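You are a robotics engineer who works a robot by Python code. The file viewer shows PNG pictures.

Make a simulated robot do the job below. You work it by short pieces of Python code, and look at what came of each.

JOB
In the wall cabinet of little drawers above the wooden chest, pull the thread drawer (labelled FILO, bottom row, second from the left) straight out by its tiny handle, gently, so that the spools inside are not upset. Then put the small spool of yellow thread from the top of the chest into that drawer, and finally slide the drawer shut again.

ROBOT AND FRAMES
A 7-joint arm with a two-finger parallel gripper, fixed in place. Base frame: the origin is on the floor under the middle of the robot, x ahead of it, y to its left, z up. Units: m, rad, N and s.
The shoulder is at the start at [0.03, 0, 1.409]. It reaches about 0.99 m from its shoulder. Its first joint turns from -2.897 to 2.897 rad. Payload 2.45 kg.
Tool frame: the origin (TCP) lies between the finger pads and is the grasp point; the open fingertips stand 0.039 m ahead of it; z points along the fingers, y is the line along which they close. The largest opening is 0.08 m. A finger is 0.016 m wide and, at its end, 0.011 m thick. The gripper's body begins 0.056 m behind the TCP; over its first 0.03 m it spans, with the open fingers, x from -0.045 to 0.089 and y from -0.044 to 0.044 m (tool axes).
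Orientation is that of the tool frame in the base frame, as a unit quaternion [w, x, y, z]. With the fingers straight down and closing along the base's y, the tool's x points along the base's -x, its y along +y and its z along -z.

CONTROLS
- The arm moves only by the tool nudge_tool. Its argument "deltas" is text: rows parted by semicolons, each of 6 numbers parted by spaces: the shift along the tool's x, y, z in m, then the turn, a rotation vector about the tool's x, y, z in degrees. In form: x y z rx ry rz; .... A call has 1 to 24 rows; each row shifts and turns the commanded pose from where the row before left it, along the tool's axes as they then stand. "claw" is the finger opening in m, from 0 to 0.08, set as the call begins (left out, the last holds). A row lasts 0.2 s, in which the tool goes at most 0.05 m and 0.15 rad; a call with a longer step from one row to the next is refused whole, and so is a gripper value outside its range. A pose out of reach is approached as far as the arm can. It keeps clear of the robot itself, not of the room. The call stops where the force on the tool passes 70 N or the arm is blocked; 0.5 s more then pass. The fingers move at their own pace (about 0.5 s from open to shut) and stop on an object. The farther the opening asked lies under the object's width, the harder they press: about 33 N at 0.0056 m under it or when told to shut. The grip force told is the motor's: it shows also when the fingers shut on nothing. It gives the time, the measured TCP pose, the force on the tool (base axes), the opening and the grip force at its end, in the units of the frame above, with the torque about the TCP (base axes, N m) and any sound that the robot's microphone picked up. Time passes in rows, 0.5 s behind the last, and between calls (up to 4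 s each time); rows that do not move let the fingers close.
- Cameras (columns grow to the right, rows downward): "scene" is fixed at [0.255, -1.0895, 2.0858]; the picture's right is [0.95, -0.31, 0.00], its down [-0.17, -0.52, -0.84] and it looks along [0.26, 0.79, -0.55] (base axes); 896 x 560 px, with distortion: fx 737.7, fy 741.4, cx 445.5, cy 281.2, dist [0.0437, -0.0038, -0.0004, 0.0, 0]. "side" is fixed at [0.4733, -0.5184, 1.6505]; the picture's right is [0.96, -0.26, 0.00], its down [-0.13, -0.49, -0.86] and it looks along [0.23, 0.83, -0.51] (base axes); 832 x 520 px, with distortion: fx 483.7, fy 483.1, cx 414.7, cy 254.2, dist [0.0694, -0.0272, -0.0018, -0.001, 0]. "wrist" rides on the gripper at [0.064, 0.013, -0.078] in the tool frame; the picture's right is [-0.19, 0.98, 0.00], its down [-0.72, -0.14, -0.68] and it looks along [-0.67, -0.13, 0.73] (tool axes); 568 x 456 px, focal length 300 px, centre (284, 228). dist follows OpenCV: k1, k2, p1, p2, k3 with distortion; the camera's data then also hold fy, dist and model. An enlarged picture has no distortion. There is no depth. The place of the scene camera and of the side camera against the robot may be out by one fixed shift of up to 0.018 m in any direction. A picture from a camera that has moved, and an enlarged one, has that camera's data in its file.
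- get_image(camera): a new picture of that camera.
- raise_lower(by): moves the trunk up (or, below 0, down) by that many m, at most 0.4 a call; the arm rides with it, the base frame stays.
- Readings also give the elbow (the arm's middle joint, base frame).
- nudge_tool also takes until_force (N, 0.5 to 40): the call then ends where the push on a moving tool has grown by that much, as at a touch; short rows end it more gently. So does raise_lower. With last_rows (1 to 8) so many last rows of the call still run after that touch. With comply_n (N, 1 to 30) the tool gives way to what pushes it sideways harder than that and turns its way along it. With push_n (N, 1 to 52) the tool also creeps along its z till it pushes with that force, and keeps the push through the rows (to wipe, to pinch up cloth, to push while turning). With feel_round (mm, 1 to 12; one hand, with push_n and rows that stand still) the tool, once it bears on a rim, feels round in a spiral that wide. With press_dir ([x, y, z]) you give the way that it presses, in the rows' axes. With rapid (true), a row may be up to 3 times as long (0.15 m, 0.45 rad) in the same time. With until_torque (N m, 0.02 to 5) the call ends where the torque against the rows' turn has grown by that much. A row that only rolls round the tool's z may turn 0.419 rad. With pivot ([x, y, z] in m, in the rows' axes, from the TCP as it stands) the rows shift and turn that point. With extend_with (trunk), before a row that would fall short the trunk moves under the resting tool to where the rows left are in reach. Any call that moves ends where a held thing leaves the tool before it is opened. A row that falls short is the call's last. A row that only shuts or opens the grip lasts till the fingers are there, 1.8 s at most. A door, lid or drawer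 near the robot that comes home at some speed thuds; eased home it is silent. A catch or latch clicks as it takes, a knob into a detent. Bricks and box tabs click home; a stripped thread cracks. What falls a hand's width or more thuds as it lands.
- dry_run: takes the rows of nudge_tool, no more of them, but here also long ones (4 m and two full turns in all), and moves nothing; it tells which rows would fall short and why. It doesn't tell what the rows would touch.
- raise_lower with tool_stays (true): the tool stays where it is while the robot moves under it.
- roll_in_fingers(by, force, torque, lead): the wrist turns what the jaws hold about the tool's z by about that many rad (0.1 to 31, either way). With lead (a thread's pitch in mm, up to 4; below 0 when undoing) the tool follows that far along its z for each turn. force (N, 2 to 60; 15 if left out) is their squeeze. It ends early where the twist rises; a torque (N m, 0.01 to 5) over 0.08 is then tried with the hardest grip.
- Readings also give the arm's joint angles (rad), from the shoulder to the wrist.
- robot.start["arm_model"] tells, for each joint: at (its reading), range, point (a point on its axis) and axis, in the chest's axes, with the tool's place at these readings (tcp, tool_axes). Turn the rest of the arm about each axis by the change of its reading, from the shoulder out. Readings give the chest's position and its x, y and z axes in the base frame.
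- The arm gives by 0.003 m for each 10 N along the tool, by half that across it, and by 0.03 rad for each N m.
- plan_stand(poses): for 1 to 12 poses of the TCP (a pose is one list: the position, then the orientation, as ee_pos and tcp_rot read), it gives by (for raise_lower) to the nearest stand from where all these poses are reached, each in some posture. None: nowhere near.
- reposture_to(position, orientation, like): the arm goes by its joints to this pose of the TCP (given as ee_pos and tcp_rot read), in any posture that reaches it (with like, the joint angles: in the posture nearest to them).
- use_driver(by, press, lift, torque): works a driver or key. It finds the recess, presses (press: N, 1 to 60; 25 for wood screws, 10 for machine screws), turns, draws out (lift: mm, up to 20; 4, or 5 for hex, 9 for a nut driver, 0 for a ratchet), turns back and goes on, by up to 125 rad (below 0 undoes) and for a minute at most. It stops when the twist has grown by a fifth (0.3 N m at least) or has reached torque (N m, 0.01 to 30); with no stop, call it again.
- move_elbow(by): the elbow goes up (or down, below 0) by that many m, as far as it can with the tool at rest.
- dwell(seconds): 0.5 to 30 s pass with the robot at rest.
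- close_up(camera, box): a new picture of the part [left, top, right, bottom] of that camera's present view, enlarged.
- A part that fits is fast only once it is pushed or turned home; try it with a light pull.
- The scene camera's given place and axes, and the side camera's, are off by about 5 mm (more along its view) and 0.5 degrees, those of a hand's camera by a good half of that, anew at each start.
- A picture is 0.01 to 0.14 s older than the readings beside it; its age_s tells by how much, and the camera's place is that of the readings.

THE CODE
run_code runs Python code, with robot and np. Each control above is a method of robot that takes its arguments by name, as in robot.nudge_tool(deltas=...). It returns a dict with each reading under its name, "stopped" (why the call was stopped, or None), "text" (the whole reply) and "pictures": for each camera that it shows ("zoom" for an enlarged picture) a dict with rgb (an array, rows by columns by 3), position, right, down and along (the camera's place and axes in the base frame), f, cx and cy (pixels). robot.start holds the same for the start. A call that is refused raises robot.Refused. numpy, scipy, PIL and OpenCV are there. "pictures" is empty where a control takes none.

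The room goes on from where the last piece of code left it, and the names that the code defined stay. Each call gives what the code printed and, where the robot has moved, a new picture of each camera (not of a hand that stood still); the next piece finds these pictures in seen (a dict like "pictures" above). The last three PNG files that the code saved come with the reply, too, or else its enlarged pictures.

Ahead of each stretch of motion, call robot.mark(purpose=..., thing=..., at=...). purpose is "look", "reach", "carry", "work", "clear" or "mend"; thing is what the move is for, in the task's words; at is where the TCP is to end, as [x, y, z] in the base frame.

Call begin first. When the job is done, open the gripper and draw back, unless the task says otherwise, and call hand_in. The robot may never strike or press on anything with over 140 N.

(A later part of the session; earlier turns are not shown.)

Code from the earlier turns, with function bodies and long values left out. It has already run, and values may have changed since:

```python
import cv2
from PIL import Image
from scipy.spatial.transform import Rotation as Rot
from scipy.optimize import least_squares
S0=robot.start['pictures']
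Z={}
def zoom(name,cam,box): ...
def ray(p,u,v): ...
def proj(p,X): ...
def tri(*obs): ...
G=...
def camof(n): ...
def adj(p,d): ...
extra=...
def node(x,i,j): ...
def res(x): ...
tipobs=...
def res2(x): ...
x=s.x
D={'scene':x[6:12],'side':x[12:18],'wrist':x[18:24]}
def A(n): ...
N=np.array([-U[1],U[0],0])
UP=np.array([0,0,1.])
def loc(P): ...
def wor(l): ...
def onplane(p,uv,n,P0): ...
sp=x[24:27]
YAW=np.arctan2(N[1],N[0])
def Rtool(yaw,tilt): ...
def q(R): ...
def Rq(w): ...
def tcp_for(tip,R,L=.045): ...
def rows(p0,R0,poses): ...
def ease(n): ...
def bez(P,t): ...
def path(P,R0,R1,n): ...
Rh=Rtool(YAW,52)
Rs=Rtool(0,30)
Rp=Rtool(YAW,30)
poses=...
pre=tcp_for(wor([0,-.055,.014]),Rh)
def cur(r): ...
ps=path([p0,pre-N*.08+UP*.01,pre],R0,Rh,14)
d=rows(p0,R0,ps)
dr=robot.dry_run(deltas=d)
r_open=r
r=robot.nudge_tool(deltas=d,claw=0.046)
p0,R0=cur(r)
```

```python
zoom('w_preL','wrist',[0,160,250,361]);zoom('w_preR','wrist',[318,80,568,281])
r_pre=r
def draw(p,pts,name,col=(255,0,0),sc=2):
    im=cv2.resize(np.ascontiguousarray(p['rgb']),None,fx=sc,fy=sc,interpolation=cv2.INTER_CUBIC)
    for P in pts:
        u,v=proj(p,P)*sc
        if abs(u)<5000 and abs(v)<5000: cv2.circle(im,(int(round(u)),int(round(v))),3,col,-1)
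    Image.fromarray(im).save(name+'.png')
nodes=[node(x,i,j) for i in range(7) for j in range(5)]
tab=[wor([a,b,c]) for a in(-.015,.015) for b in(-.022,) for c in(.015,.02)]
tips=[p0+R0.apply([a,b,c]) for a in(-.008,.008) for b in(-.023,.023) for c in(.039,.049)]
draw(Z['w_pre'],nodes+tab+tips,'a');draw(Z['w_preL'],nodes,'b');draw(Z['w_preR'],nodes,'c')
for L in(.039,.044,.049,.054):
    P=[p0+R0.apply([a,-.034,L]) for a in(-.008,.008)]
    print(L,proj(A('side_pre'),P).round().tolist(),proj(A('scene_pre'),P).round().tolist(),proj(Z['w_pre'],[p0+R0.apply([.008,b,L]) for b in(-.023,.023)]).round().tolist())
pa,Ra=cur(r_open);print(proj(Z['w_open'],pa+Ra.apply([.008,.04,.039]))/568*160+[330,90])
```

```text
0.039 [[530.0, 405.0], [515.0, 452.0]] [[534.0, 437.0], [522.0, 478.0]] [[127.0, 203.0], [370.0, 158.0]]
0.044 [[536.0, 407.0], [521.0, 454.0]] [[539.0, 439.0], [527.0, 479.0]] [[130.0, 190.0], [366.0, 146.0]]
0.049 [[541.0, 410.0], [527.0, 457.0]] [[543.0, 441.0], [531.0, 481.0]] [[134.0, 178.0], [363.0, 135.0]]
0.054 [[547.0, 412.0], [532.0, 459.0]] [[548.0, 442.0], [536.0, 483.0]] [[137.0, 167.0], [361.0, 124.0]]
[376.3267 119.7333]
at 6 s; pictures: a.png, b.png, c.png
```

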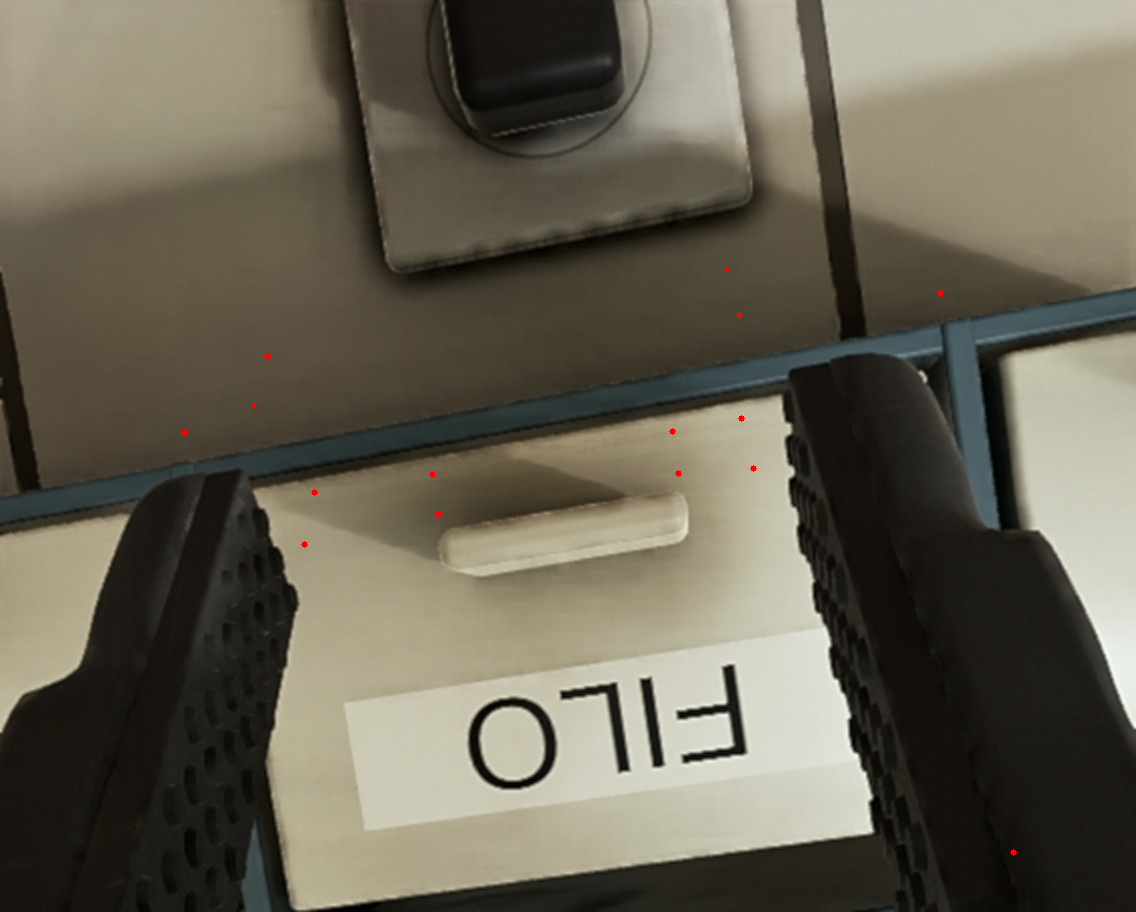

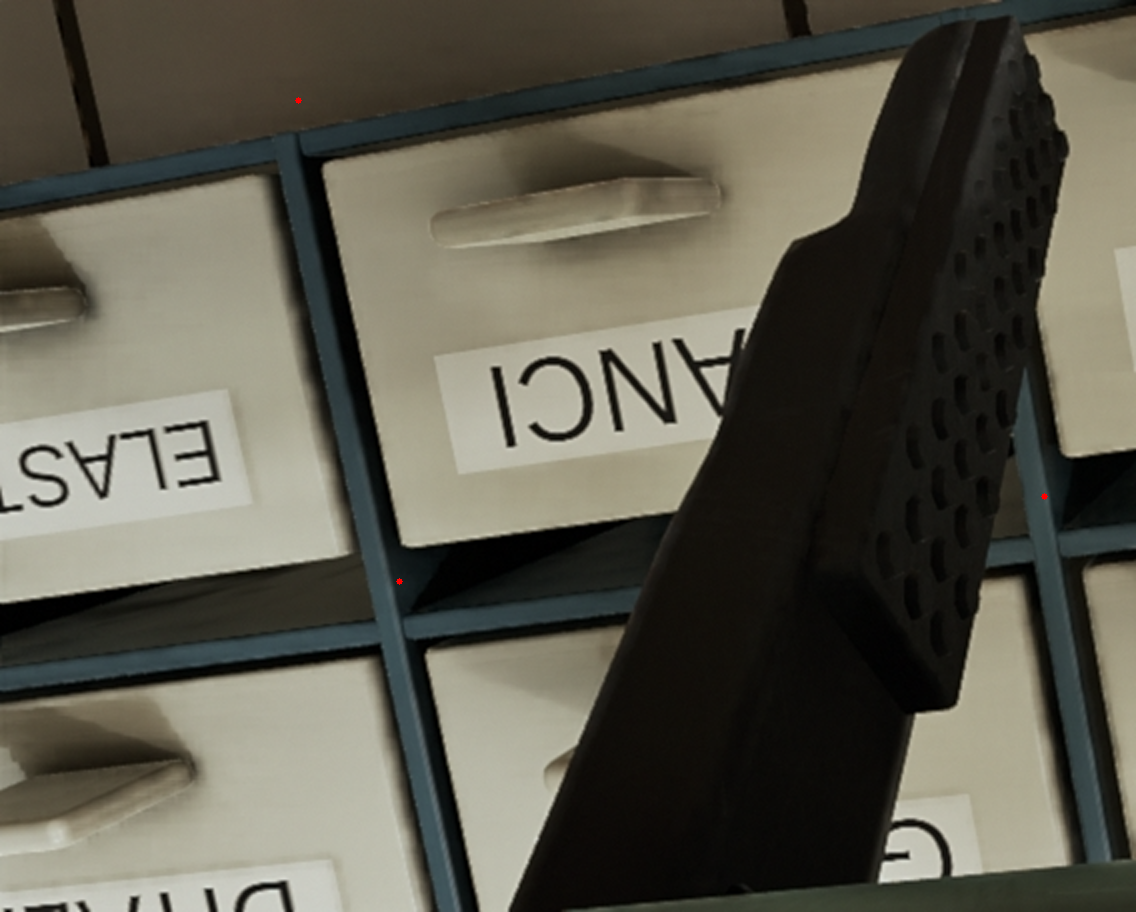

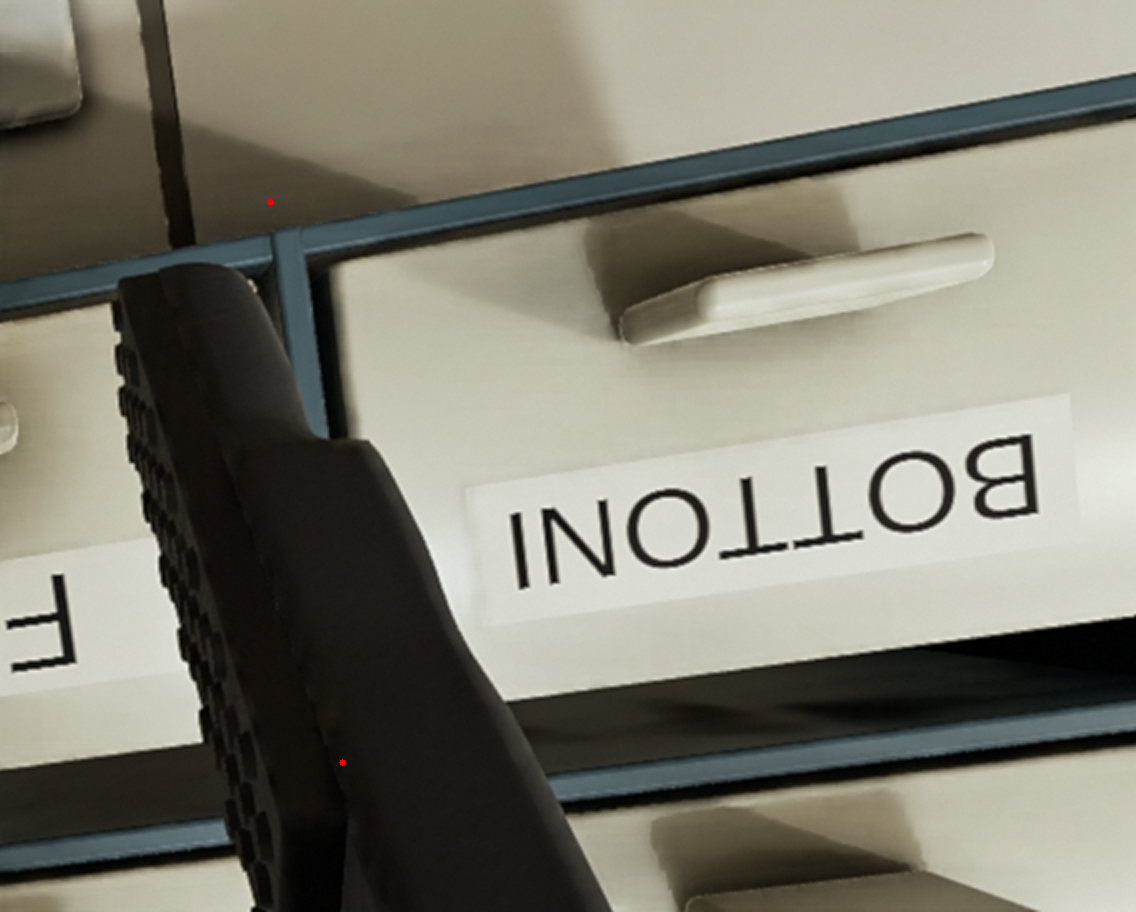

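```python
def intool(p,uv,pp,RR,xx=.008):
    P=onplane(p,uv,RR.apply([1,0,0]),pp+RR.apply([xx,0,0]));return RR.inv().apply(P-pp)
print('cam',R0.inv().apply(Z['w_pre']['position']-p0),Ra.inv().apply(Z['w_open']['position']-pa))
W1=seen['wrist'];ps0,Rs0=cur(robot.start)
for uv in[(383,121),(443,257),(190,159),(133,263)]:print('open',intool(S0['wrist'],uv,ps0,Rs0))
for uv in[(432,258),(165,292),(201,184)]:print('open far',intool(S0['wrist'],uv,ps0,Rs0,-.008))
for uv in[(122,236),(395,186)]:print('46',intool(Z['w_pre'],uv,p0,R0))
print('46 padbase',intool(Z['w_preL'],(428,286),p0,R0),intool(Z['w_preL'],(478,354),p0,R0,-.008),intool(Z['w_preL'],(533,70),p0,R0,-.008))
G['w_pre']={(1,0):(480,168),(2,0):(95,239)}
G['w_preL']={(3,0):(144.5,74),(3,1):(196,316),(2,1):(522,273)}
G['w_preR']={(1,0):(144.5,123)}
extra['sp_top']['w_spool2']=None
Image.fromarray(cv2.resize(Z['w_spool2']['rgb'],None,fx=2,fy=2,interpolation=cv2.INTER_CUBIC)).save('a.png')
Image.fromarray(cv2.resize(Z['w_open']['rgb'],None,fx=2,fy=2,interpolation=cv2.INTER_CUBIC)).save('b.png')
```

```text
cam [ 0.0649  0.0141 -0.0787] [ 0.0637  0.0137 -0.0777]
open [0.008  0.0412 0.0378]
open [ 0.008   0.0376 -0.0328]
open [ 0.008  -0.039   0.0356]
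open [ 0.008  -0.0422 -0.0214]
open far [-0.008   0.0417 -0.0199]
open far [-0.008  -0.0406 -0.0204]
open far [-0.008  -0.0416  0.0408]
46 [ 0.008  -0.022   0.0266]
46 [0.008  0.0258 0.027 ]
46 padbase [ 0.008  -0.0221 -0.0328] [-0.008  -0.0223 -0.0319] [-0.008  -0.0228  0.0304]
at 6 s; pictures: a.png, b.png
```

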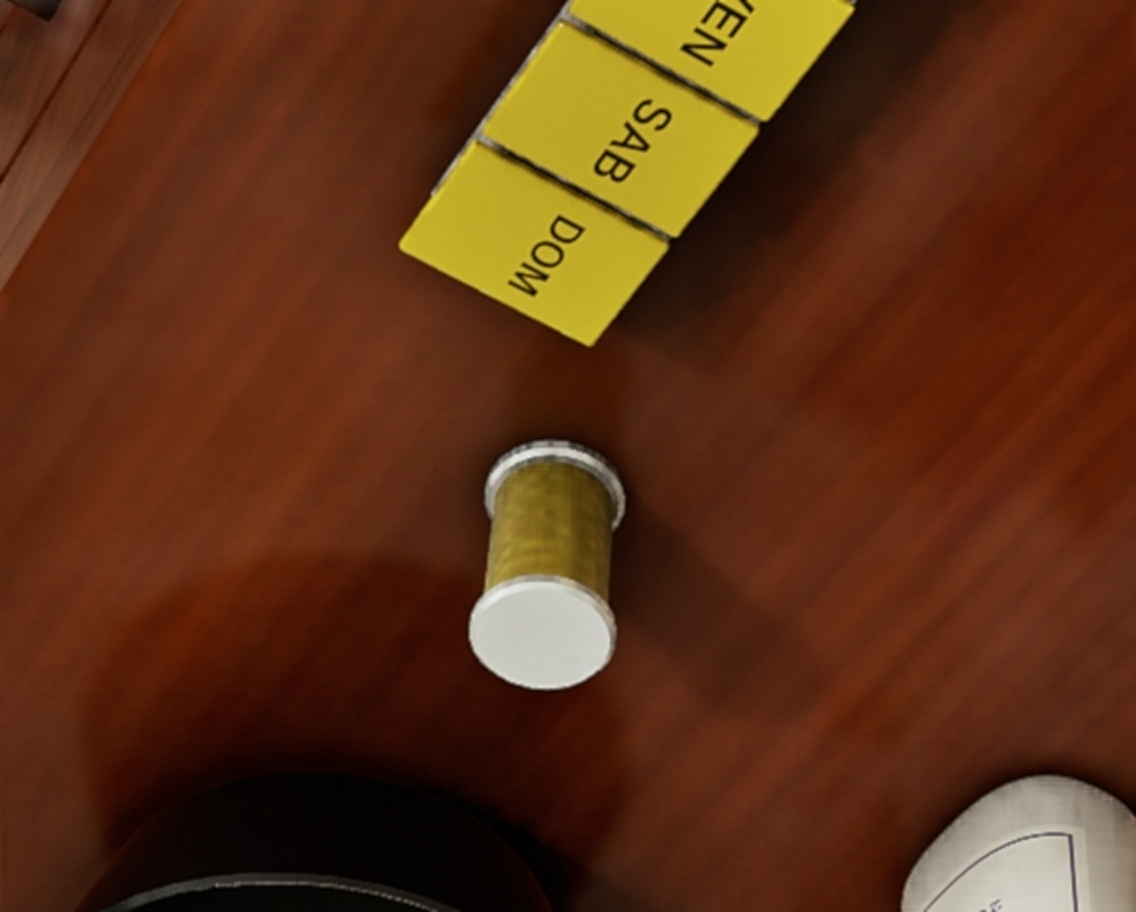

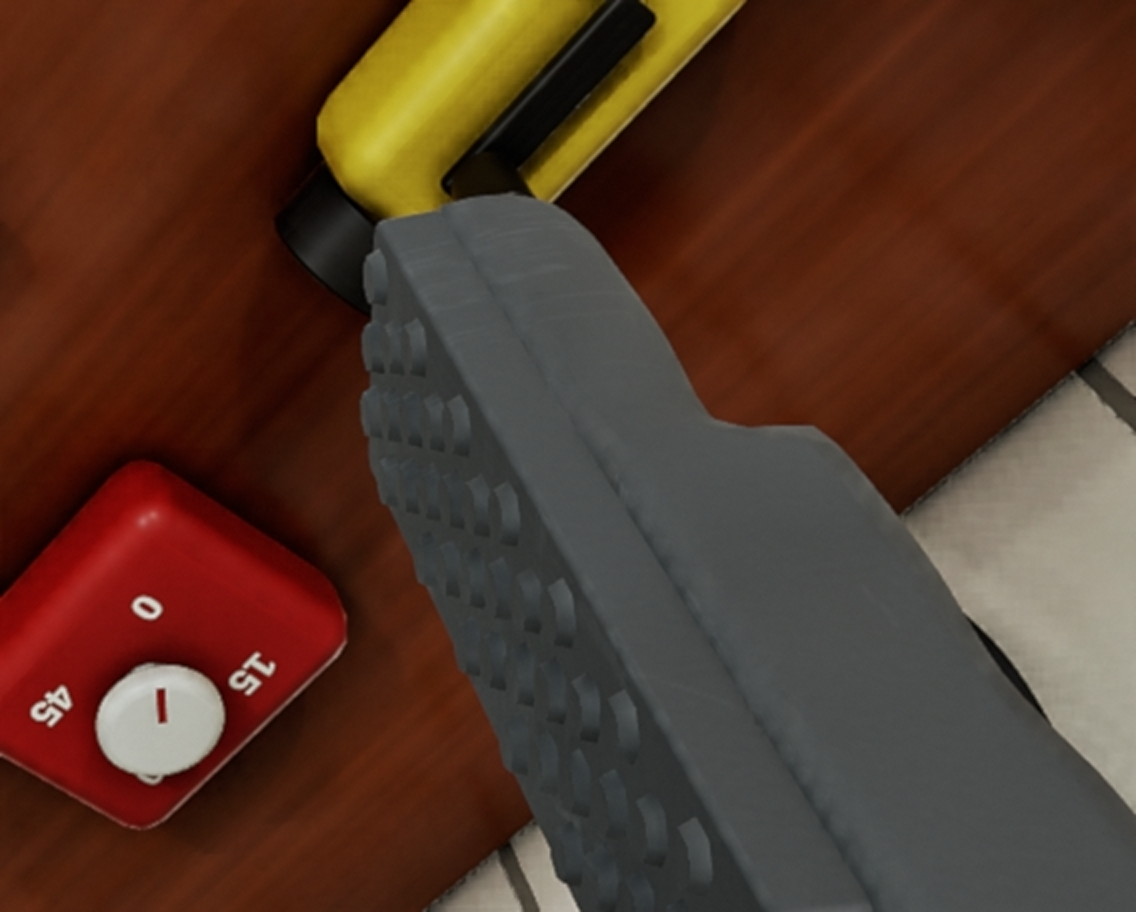

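```python
extra['sp_top']['w_spool2']=(270.7,318);extra['pill1']['w_spool2']=(296,173);extra['pill2']['w_spool2']=(199.5,123)
def adjw(p,d):
    M=np.stack([p['right'],p['down'],p['along']],1);return adj(p,np.r_[M@d[:3],M@d[3:]])
def ADJ(n,D,p=None):
    p=Z[n] if p is None else p
    return adjw(p,D['wrist']) if camof(n)=='wrist' else adj(p,D[camof(n)])
shot={'w_cab':0,'w_cab2':0,'w_spool':0,'w_spool2':1,'w_pre':2,'w_preL':2,'w_preR':2}
def res3(x):
    D={'scene':x[6:12],'side':x[12:18],'wrist':x[18:24]};r=[];E=x[33:].reshape(-1,6)
    def P_(n):
        p=ADJ(n,D);return adj(p,E[shot[n]]) if n in shot else p
    for n,g in G.items():
        p=P_(n)
        for (i,j),uv in g.items(): r+=list((proj(p,node(x,i,j))-uv)/1.5)
    for k,(nm,o) in enumerate(extra.items()):
        for n,uv in o.items(): r+=list((proj(P_(n),x[24+3*k:27+3*k])-uv)/1.5)
    for c,(s_,sr) in {'scene':(.01,.008),'side':(.01,.008),'wrist':(.002,.004)}.items():
        r+=list(D[c][:3]/s_)+list(D[c][3:]/sr)
    for n,P,uv in tipobs: r+=list((proj(P_(n),P)-uv)/3)
    r+=list((E/[.0007,.0007,.0007,.001,.001,.001]).ravel())
    return np.array(r)
s=least_squares(res3,np.r_[x[:33],np.zeros(18)]);x=s.x;print(x[:6],np.degrees(x[3]));print(x[6:24].reshape(3,6));print(x[24:33].reshape(-1,3));print(x[33:].reshape(-1,6));print(np.abs(s.fun).max(),np.std(s.fun))
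print(np.sqrt(np.diag(np.linalg.inv(s.jac.T@s.jac)))[[0,1,2,3,4,5,24,25,26]])
D={'scene':x[6:12],'side':x[12:18],'wrist':x[18:24]}
def A(n): return ADJ(n,D)
print('old loc of new O',loc(node(x,1.5,0)))
U=np.array([np.cos(x[3]),np.sin(x[3]),0]);N=np.array([-U[1],U[0],0]);O=node(x,1.5,0);B=np.stack([U,N,UP]);sp=x[24:27];YAW=np.arctan2(N[1],N[0])
for nm,o in {'tab front R':[('side_filo',(343,362)),('scene_filo',(401,396)),('w_pre',(222,274))],'tab front L':[('side_filo',(269,341)),('scene_filo',(336,378)),('w_pre',(342,257))],
 'label BR':[('side_filo',(429,306)),('scene_filo',(474,347)),('w_pre',(172,351))],'label TR':[('side_filo',(431,259)),('scene_filo',(476,308)),('w_pre',(182,415))]}.items():
    P,e=tri(*[(A(n),*uv) for n,uv in o]);print(nm,loc(P),e,'tool',R0.inv().apply(P-p0))
for uv in[(122,236),(395,186)]:print('46',intool(A('w_pre'),uv,p0,R0))
print('tcp',loc(p0))
for L in(.026,.028,.030):
    P=[p0+R0.apply([a,-.034,L]) for a in(-.008,.008)]
    print(L,proj(A('side_pre'),P).round().tolist(),proj(A('scene_pre'),P).round().tolist())
```

```text
[ 0.6118  0.3954  1.1515 -0.789   0.1046  0.0749] -45.20484239105357
[[ 0.0082  0.0093 -0.0169 -0.002  -0.004  -0.0029]
 [ 0.0036  0.0028 -0.0071  0.0009  0.0005 -0.0046]
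 [-0.0024 -0.0006  0.0009 -0.0015  0.0005  0.0023]]
[[ 0.8638 -0.0312  0.904 ]
 [ 0.813  -0.0097  0.883 ]
 [ 0.7844 -0.0385  0.8832]]
[[ 0.     -0.0003  0.0002  0.0004 -0.0002 -0.    ]
 [ 0.0001 -0.0003  0.0001 -0.0003 -0.0001 -0.0002]
 [-0.      0.0004 -0.0004 -0.0002  0.0001  0.0001]]
3.093736444480726 0.6695211253488151
[0.0009 0.0016 0.0014 0.0025 0.0003 0.0003 0.0016 0.0022 0.0023]
old loc of new O [ 0.001  -0.0058  0.0063]
tab front R [ 0.0145 -0.0231  0.0184] [0.1, 0.7, 0.6] tool [-0.0236 -0.0144  0.0585]
tab front L [-0.0136 -0.023   0.0187] [0.4, 0.3, 0.1] tool [-0.0239  0.0137  0.0586]
label BR [ 0.035  -0.0023  0.0349] [0.2, 0.6, 0.6] tool [-0.0494 -0.035   0.0647]
label TR [ 0.0354 -0.0024  0.0526] [0.1, 0.3, 0.3] tool [-0.0633 -0.0353  0.0537]
46 [ 0.008  -0.0243  0.028 ]
46 [0.008  0.0236 0.0282]
tcp [ 0.0004 -0.0839  0.0358]
0.026 [[521.0, 406.0], [506.0, 454.0]] [[527.0, 439.0], [515.0, 480.0]]
0.028 [[524.0, 407.0], [508.0, 455.0]] [[529.0, 439.0], [517.0, 481.0]]
0.03 [[526.0, 408.0], [511.0, 456.0]] [[530.0, 440.0], [518.0, 481.0]]
at 6 s; pictures: none, as the robot has not moved
```

```python
Rh=Rtool(YAW,52)
g=tcp_for(wor([0.0003,-.0102,.0108]),Rh,.0255);print(loc(g))
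robot.mark(purpose='reach',thing='handle of the FILO drawer',at=list(map(float,g)))
r=robot.nudge_tool(deltas=rows(p0,R0,path([p0,g],R0,Rh,10)),claw=0.040,until_force=4);print(r['text'])
p0,R0=cur(r);print(loc(p0),np.degrees((Rh.inv()*R0).as_rotvec()))
zoom('side_g','side',[370,200,490,275]);zoom('w_g','wrist',[190,100,390,260])
```

```text
[ 0.0003 -0.0303  0.0265]
t: 9.6
ee_pos: [0.6978, 0.2611, 1.1779]
tcp_rot: [0.405, -0.341, 0.832, 0.167]
ft_force: [-0.4, -0.8, -0.5]
torque: [0.01, 0.0, 0.0]
gripper_width: 0.0399
grip_force: 0.0
joint angles: [0.223, 0.71, 0.702, 1.667, 0.386, 0.105, -0.983]
elbow: [0.3171, -0.0378, 1.4864]
joints allow a turn about the tool's z of: [4.712, -3.491]
trunk travel left (down, up): [-0.228, 0.312]
chest position: [-0.0001, 0.0012, 1.1991]
chest axes: [[1.0, 0.0, -0.0003], [0.0, 1.0, 0.0], [0.0003, 0.0, 1.0]]
[-0.0009 -0.0336  0.0264] [0.0788 0.0487 0.1836]
at 10 s; pictures: scene, wrist, side, 029_zoom.png, 030_zoom.png
```

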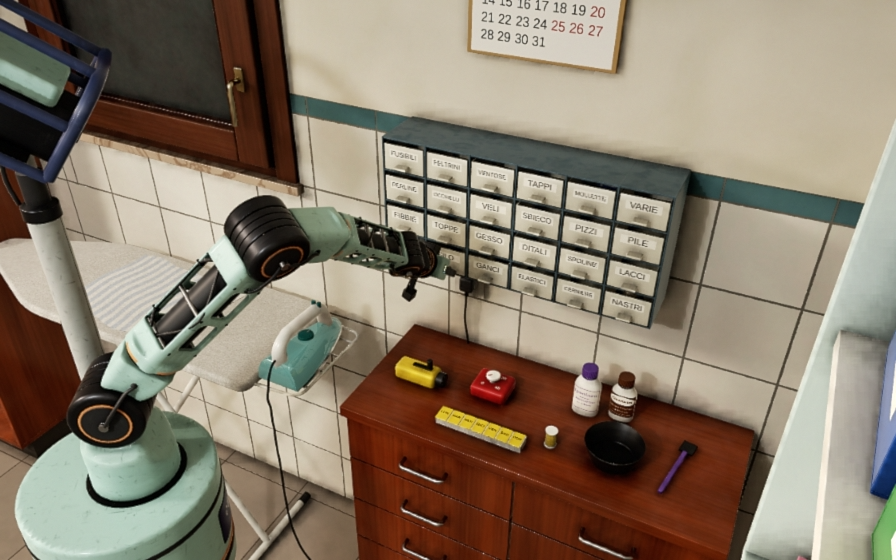

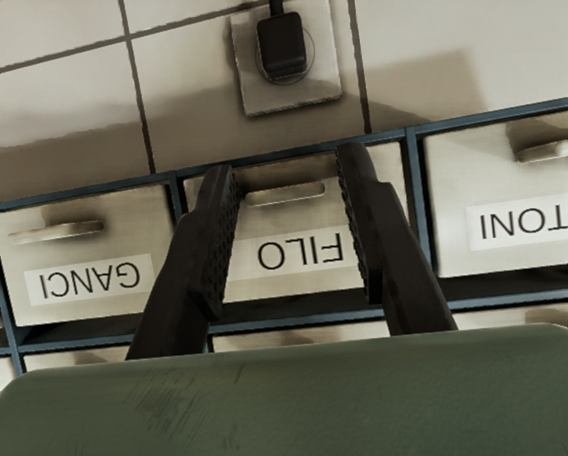

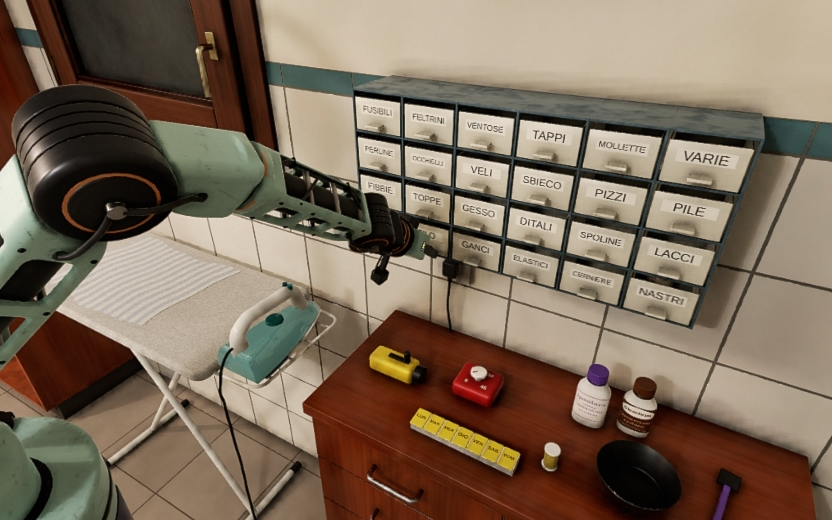

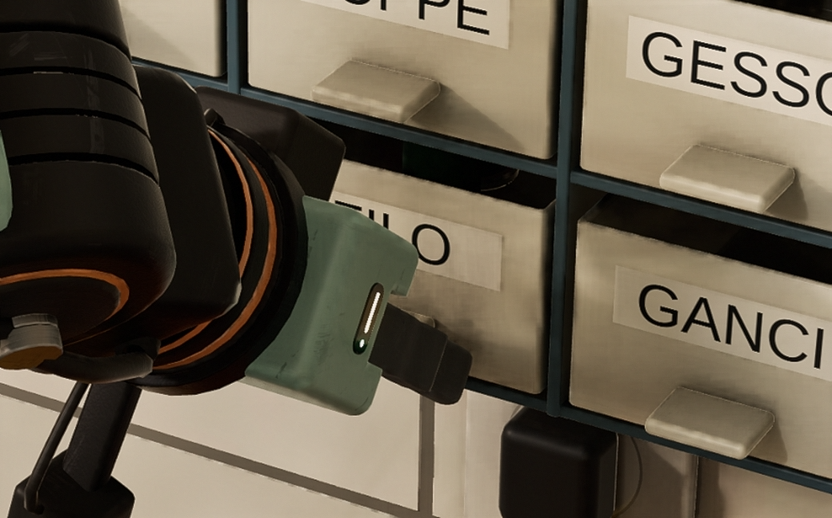

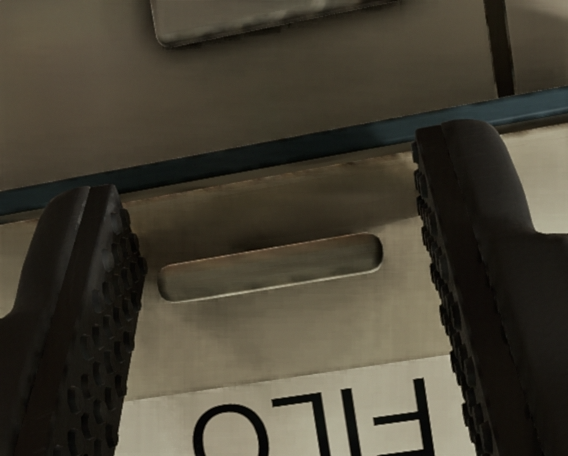

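```python
CAMT=np.array([.064,.0132,-.078])
def tcp_from_cam(p,R): return p['position']-R.apply(CAMT)
pc=tcp_from_cam(Z['w_g'],R0);print('tcp by cam',loc(pc),'pre',loc(tcp_from_cam(Z['w_pre'],cur(r_pre)[1])))
for uv in[(115,186),(416,130)]:print('tip',intool(A('w_g'),uv,pc,R0))
print('tip far',intool(A('w_g'),(146,266),pc,R0,-.008))
for uv in[(158,285),(383,252)]:
    P=onplane(A('w_g'),uv,N,wor([0,-.022,0]));print('tab',loc(P),R0.inv().apply(P-pc))
print(proj(A('w_g'),wor([.035,-.0023,.0349])),proj(ADJ('w',D,seen['wrist']),np.array([node(x,1,0),node(x,2,0),node(x,1,1)])))
am=robot.start['arm_model']
def fk(r):
    R=Rot.identity();t=np.zeros(3)
    for a0,a,pt,ax in zip(am['at'],r['joint angles'],am['point'],am['axis']):
        Ri=Rot.from_rotvec(np.array(ax)*(a-a0));ti=np.array(pt)-Ri.apply(pt);t=t+R.apply(ti);R=R*Ri
    return np.array(r['chest position'])+(R.apply(am['tcp'])+t)@np.array(r['chest axes'])
print(loc(fk(r)),loc(fk(r_pre)))
```

```text
tcp by cam [ 0.0005 -0.0325  0.0258] pre [-0.0004 -0.085   0.0355]
tip [ 0.008  -0.0213  0.0244]
tip [0.008  0.0196 0.025 ]
tip far [-0.008  -0.022   0.0277]
tab [ 0.0172 -0.022   0.0187] [-0.0009 -0.0167  0.0127]
tab [-0.0126 -0.022   0.0191] [-0.0012  0.0131  0.0124]
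[ 98.0452 402.9922] [[413.5435 128.3715]
 [177.201  171.6111]
 [434.8781 303.6109]]
[-0.0027 -0.0319  0.0254] [-0.0017 -0.0849  0.0353]
at 10 s; pictures: none, as the robot has not moved
```

```python
def drow(R,l): return ' '.join('%.5f'%v for v in R.inv().apply(np.array(l)@B))+' 0 0 0'
ZR='0 0 0 0 0 0'
robot.mark(purpose='reach',thing='handle of the FILO drawer',at=list(map(float,pc+np.array([.001,.0022,0])@B)))
r=robot.nudge_tool(deltas='; '.join([drow(Rh,[.001,.0022,0])]+[ZR]*4),claw=0.026);print(r['text'])
p0,R0=cur(r);print(loc(p0),B@r['ft_force'])
zoom('w_g2','wrist',[190,100,390,260]);print(loc(tcp_from_cam(Z['w_g2'],R0)))
```

```text
t: 11.0
ee_pos: [0.7011, 0.2639, 1.1773]
tcp_rot: [0.403, -0.341, 0.832, 0.167]
ft_force: [-1.5, -0.5, -0.2]
mean force: [-0.77, -0.55, -0.09]
torque: [-0.15, 0.16, -0.03]
gripper_width: 0.0304
grip_force: 19.9
joint angles: [0.216, 0.712, 0.695, 1.658, 0.386, 0.112, -0.981]
elbow: [0.315, -0.0361, 1.4865]
joints allow a turn about the tool's z of: [4.712, -3.491]
trunk travel left (down, up): [-0.228, 0.312]
chest position: [-0.0, 0.0013, 1.1991]
chest axes: [[1.0, 0.0, -0.0003], [0.0, 1.0, -0.0001], [0.0003, 0.0001, 1.0]]
[-0.0006 -0.0293  0.0258] [-0.702  -1.4167 -0.2   ]
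[ 0.0001 -0.03    0.0264]
at 11 s; pictures: scene, wrist, side, 033_zoom.png
```

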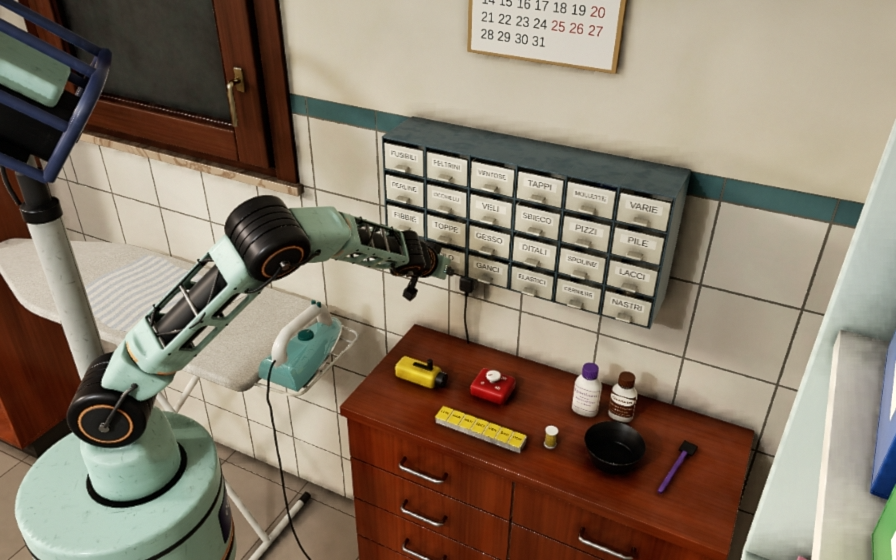

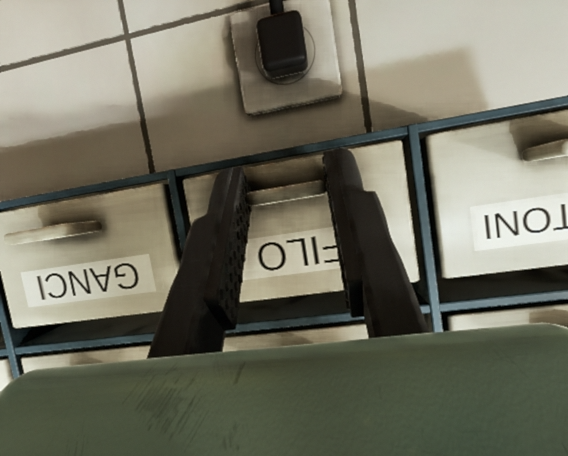

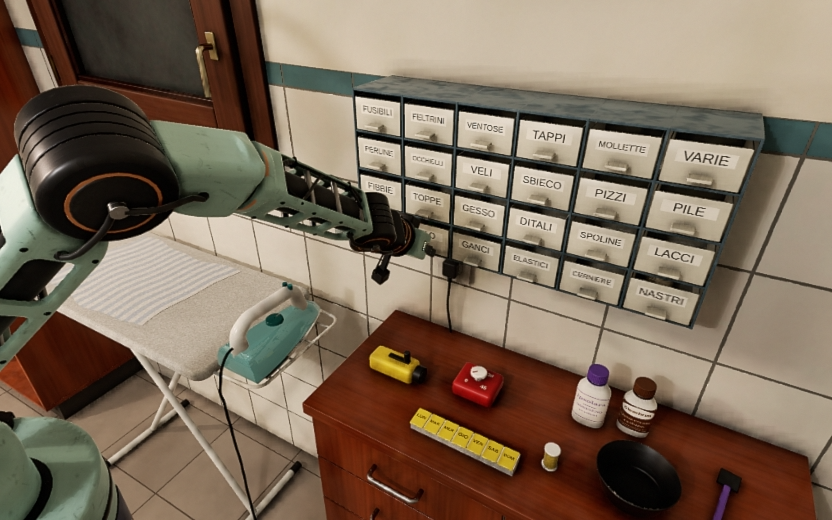

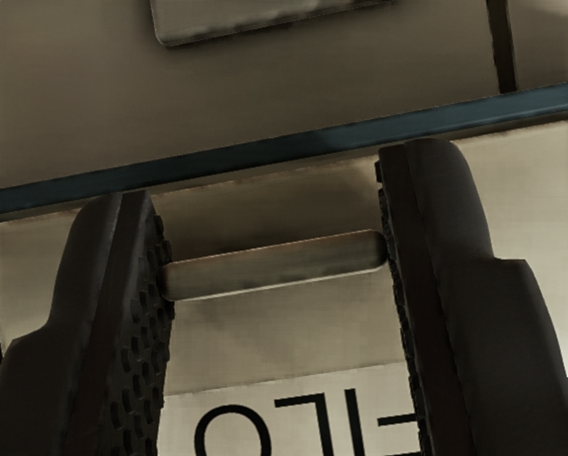

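```python
pc=tcp_from_cam(Z['w_g2'],R0);p_closed=pc.copy()
for uv in[(146,191),(380,149)]:print('tip',intool(A('w_g2'),uv,pc,R0))
g=pc-N*.065
robot.mark(purpose='work',thing='FILO drawer: pull it out by its handle',at=list(map(float,g)))
r=robot.nudge_tool(deltas=rows(pc,Rh,path([pc,g],Rh,Rh,20)),until_force=12);print(r['text'])
p0,R0=cur(r);print(loc(p0),B@r['ft_force'])
zoom('side_o','side',[360,200,480,275]);zoom('scene_o','scene',[370,215,500,296]);zoom('w_o','wrist',[130,70,450,326]);print(loc(tcp_from_cam(Z['w_o'],R0)))
```

```text
tip [ 0.008  -0.0166  0.0214]
tip [0.008  0.0145 0.0215]
t: 15.4
ee_pos: [0.6561, 0.2179, 1.1768]
tcp_rot: [0.403, -0.341, 0.833, 0.166]
ft_force: [-2.7, 3.2, -7.3]
torque: [-0.06, -0.06, 0.05]
gripper_width: 0.0304
grip_force: 19.3
joint angles: [0.445, 0.668, 0.878, 1.85, 0.363, 0.052, -1.03]
elbow: [0.2885, -0.0895, 1.505]
joints allow a turn about the tool's z of: [4.887, -3.665]
trunk travel left (down, up): [-0.228, 0.312]
chest position: [0.0003, 0.0018, 1.1991]
chest axes: [[1.0, 0.0, -0.0006], [0.0, 1.0, -0.0005], [0.0006, 0.0005, 1.0]]
[ 0.0003 -0.0936  0.0253] [-4.1732  0.3386 -7.3   ]
[ 0.002  -0.0919  0.0237]
at 15 s; pictures: scene, wrist, side, 036_zoom.png, 037_zoom.png, 038_zoom.png
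```

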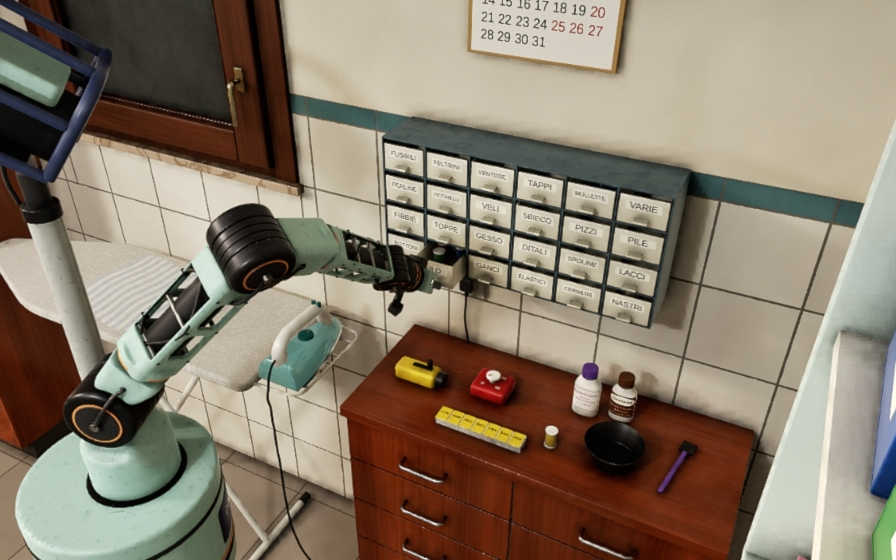

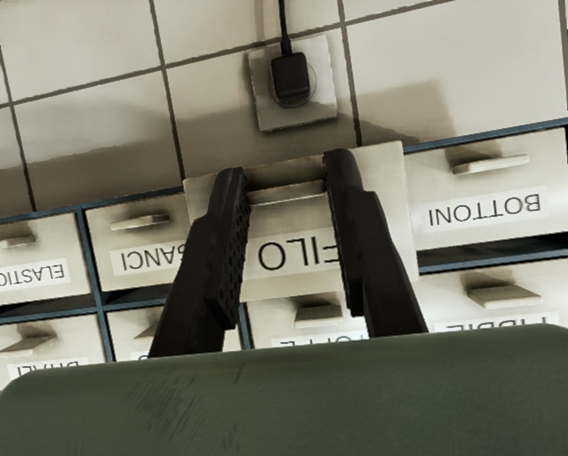

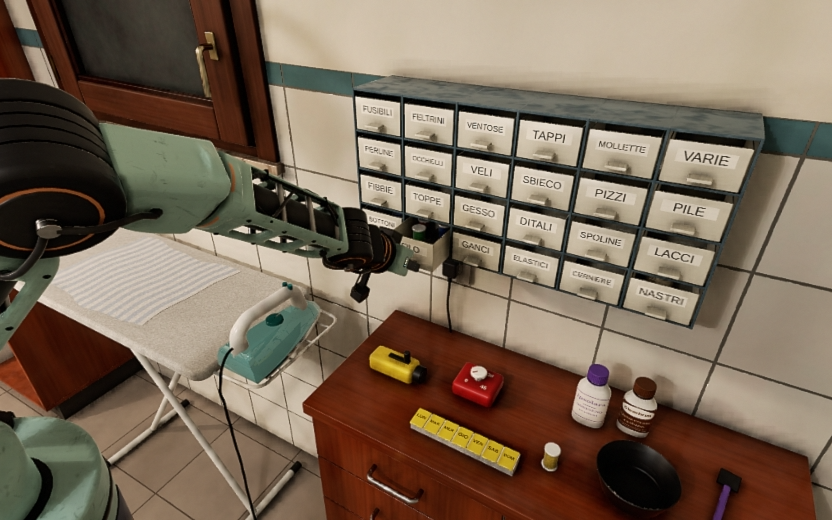

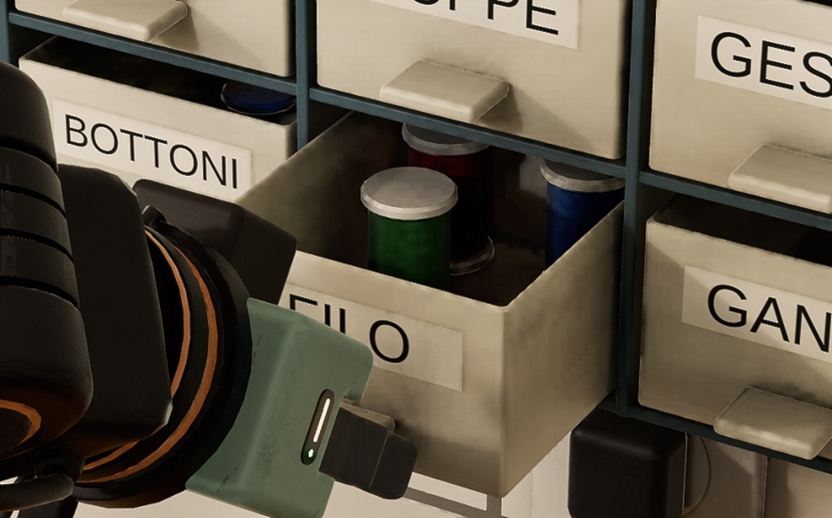

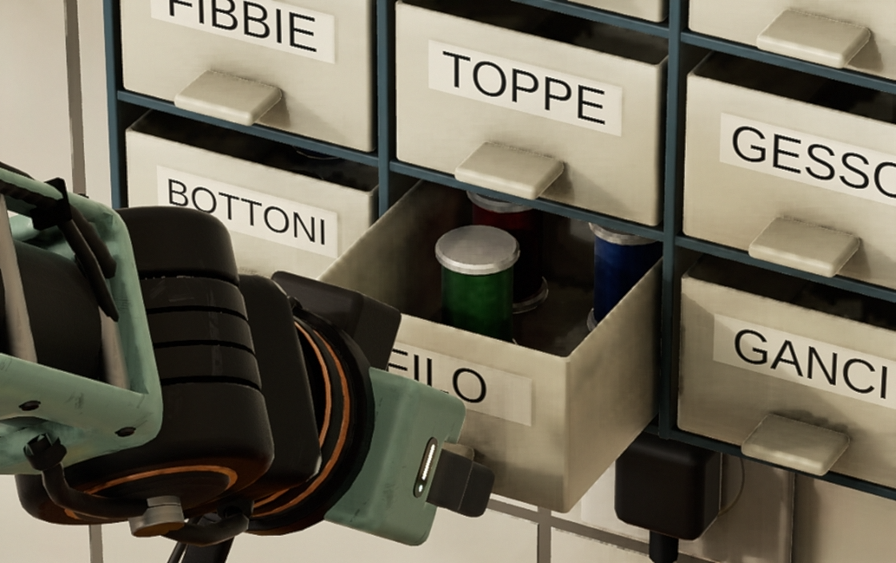

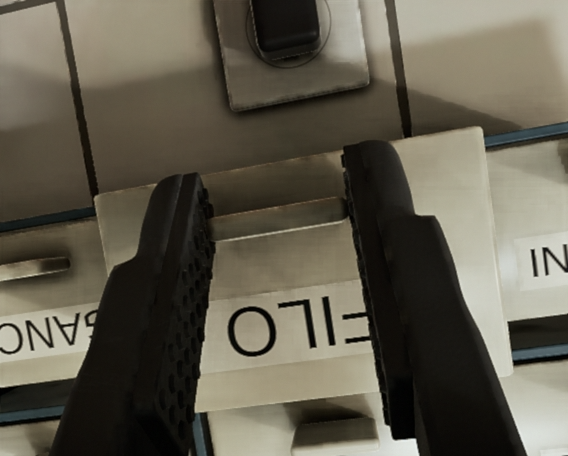

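```python
for n,uv in[('side_o',(504,309)),('scene_o',(567,359))]:print('front TR',loc(onplane(A(n),uv,U,wor([.0478,0,0]))))
for n,uv in[('side_o',(501,497)),('scene_o',(566,513))]:print('front BR',loc(onplane(A(n),uv,U,wor([.0478,0,0]))))
for n,uv in[('side_o',(624,203)),('scene_o',(662,259))]:print('side top at frame',loc(onplane(A(n),uv,U,wor([.0478,0,0]))))
print('tri green',loc(tri((A('side_o'),409,189),(A('scene_o'),477,245.5))[0]))
for h in(.047,.05,.054,.058):
    Pz=wor([0,0,h]);print('h',h)
    for nm,n,a,b in[('green','side_o',(360,188),(458,191)),('green','scene_o',(435,245),(520,247)),('red','side_o',(402,126),(492,128)),('blue','side_o',(541,163),(630,166))]:
        a=onplane(A(n),a,UP,Pz);b=onplane(A(n),b,UP,Pz);print('  ',nm,loc((a+b)/2),np.linalg.norm(a-b))
print('red base right edge',loc(onplane(A('side_o'),(494,252),UP,wor([0,0,.006]))),loc(onplane(A('side_o'),(452,276),UP,wor([0,0,.005]))))
for i,n in enumerate(['side_o','scene_o']):
    im=(255*(Z[n]['rgb'][60:400,220:700]/255.)**.5).astype(np.uint8);Image.fromarray(cv2.resize(im,None,fx=2,fy=2,interpolation=cv2.INTER_CUBIC)).save('ab'[i]+'.png')
```

```text
front TR [ 0.0478 -0.066   0.0639]
front TR [ 0.0478 -0.066   0.0644]
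front BR [ 0.0478 -0.0655  0.0056]
front BR [ 0.0478 -0.0655  0.0057]
side top at frame [0.0478 0.0046 0.0627]
side top at frame [0.0478 0.0036 0.064 ]
tri green [-0.0236  0.0108  0.0459]
h 0.047
   green [-0.0224  0.0087  0.047 ] 0.028262630669011225
   green [-0.0225  0.0088  0.047 ] 0.02837226917832937
   red [-0.0323  0.0495  0.047 ] 0.02685426746861587
   blue [0.0147 0.048  0.047 ] 0.025950728742128806
h 0.05
   green [-0.0196  0.0037  0.05  ] 0.02807205430599283
   green [-0.0202  0.0044  0.05  ] 0.028274478575404483
   red [-0.0294  0.0442  0.05  ] 0.026673187770634925
   blue [0.0172 0.0427 0.05  ] 0.025775741651957798
h 0.054
   green [-0.0158 -0.003   0.054 ] 0.02781795248863528
   green [-0.0171 -0.0016  0.054 ] 0.02814409110483782
   red [-0.0255  0.0371  0.054 ] 0.02643174817332723
   blue [0.0206 0.0356 0.054 ] 0.025542425531729737
h 0.058
   green [-0.0121 -0.0098  0.058 ] 0.02756385067127766
   green [-0.014  -0.0076  0.058 ] 0.02801370363427115
   red [-0.0217  0.03    0.058 ] 0.026190308576019426
   blue [0.0241 0.0285 0.058 ] 0.025309109411501707
red base right edge [-0.0182  0.0544  0.006 ] [-0.023   0.0365  0.005 ]
at 15 s; pictures: a.png, b.png
```

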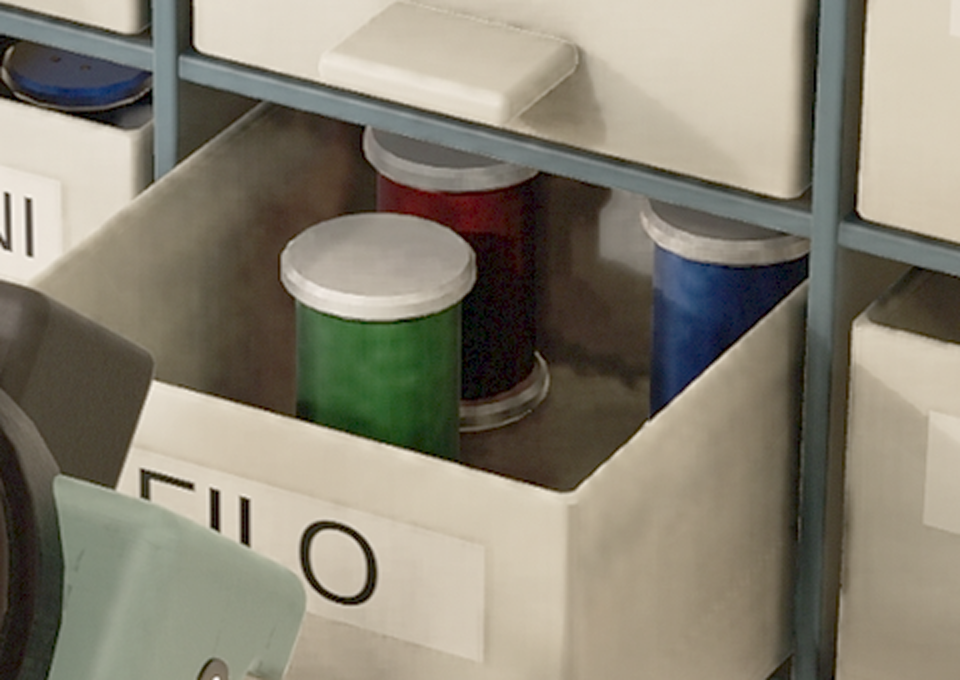

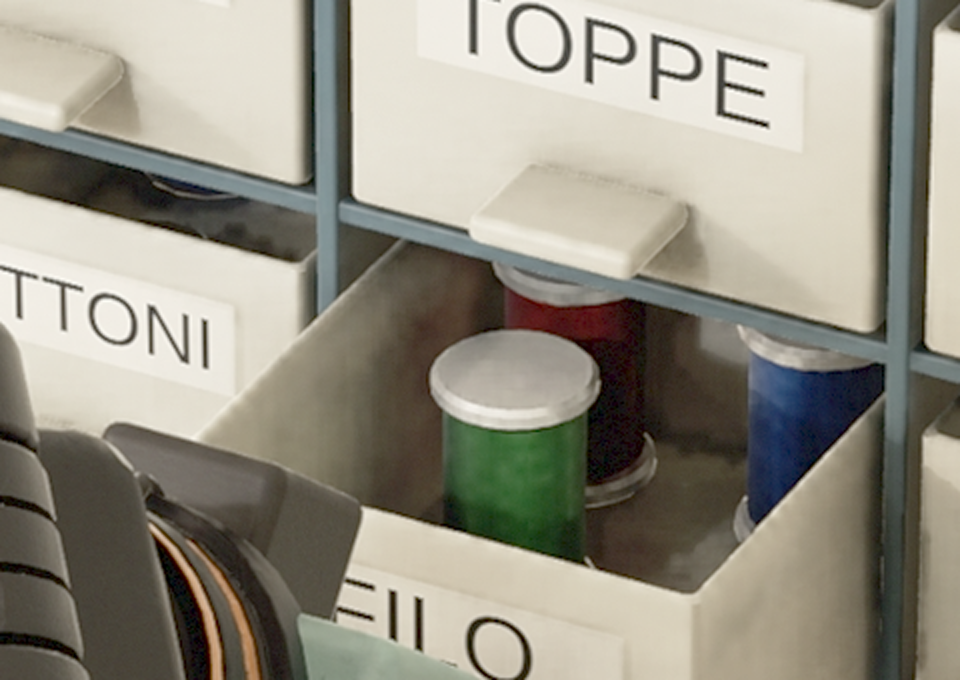

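```python
pc=(tcp_from_cam(Z['w_o'],R0)+p0)/2
g=pc+np.array([-.0008,-.021,-.0015])@B
robot.mark(purpose='work',thing='FILO drawer: pull it out by its handle',at=list(map(float,g)))
r=robot.nudge_tool(deltas=rows(pc,Rh,path([pc,g],Rh,Rh,10)),until_force=7);print(r['text'])
p0,R0=cur(r);print(loc(p0),B@r['ft_force'])
zoom('side_o2','side',[360,200,480,275]);zoom('scene_o2','scene',[370,215,500,296])
```

```text
t: 18.3
ee_pos: [0.6398, 0.2019, 1.1769]
tcp_rot: [0.404, -0.341, 0.833, 0.166]
ft_force: [1.4, -1.9, -0.3]
torque: [-0.13, 0.14, 0.08]
gripper_width: 0.0304
grip_force: 19.6
joint angles: [0.532, 0.66, 0.944, 1.916, 0.351, 0.031, -1.044]
elbow: [0.2771, -0.1068, 1.506]
joints allow a turn about the tool's z of: [5.061, -3.665]
trunk travel left (down, up): [-0.228, 0.312]
chest position: [0.0002, 0.001, 1.1991]
chest axes: [[1.0, 0.0, -0.0005], [0.0, 1.0, 0.0002], [0.0005, -0.0002, 1.0]]
[ 0.0002 -0.1165  0.0254] [ 2.3347 -0.3452 -0.3   ]
at 18 s; pictures: scene, wrist, side, 041_zoom.png, 042_zoom.png
```

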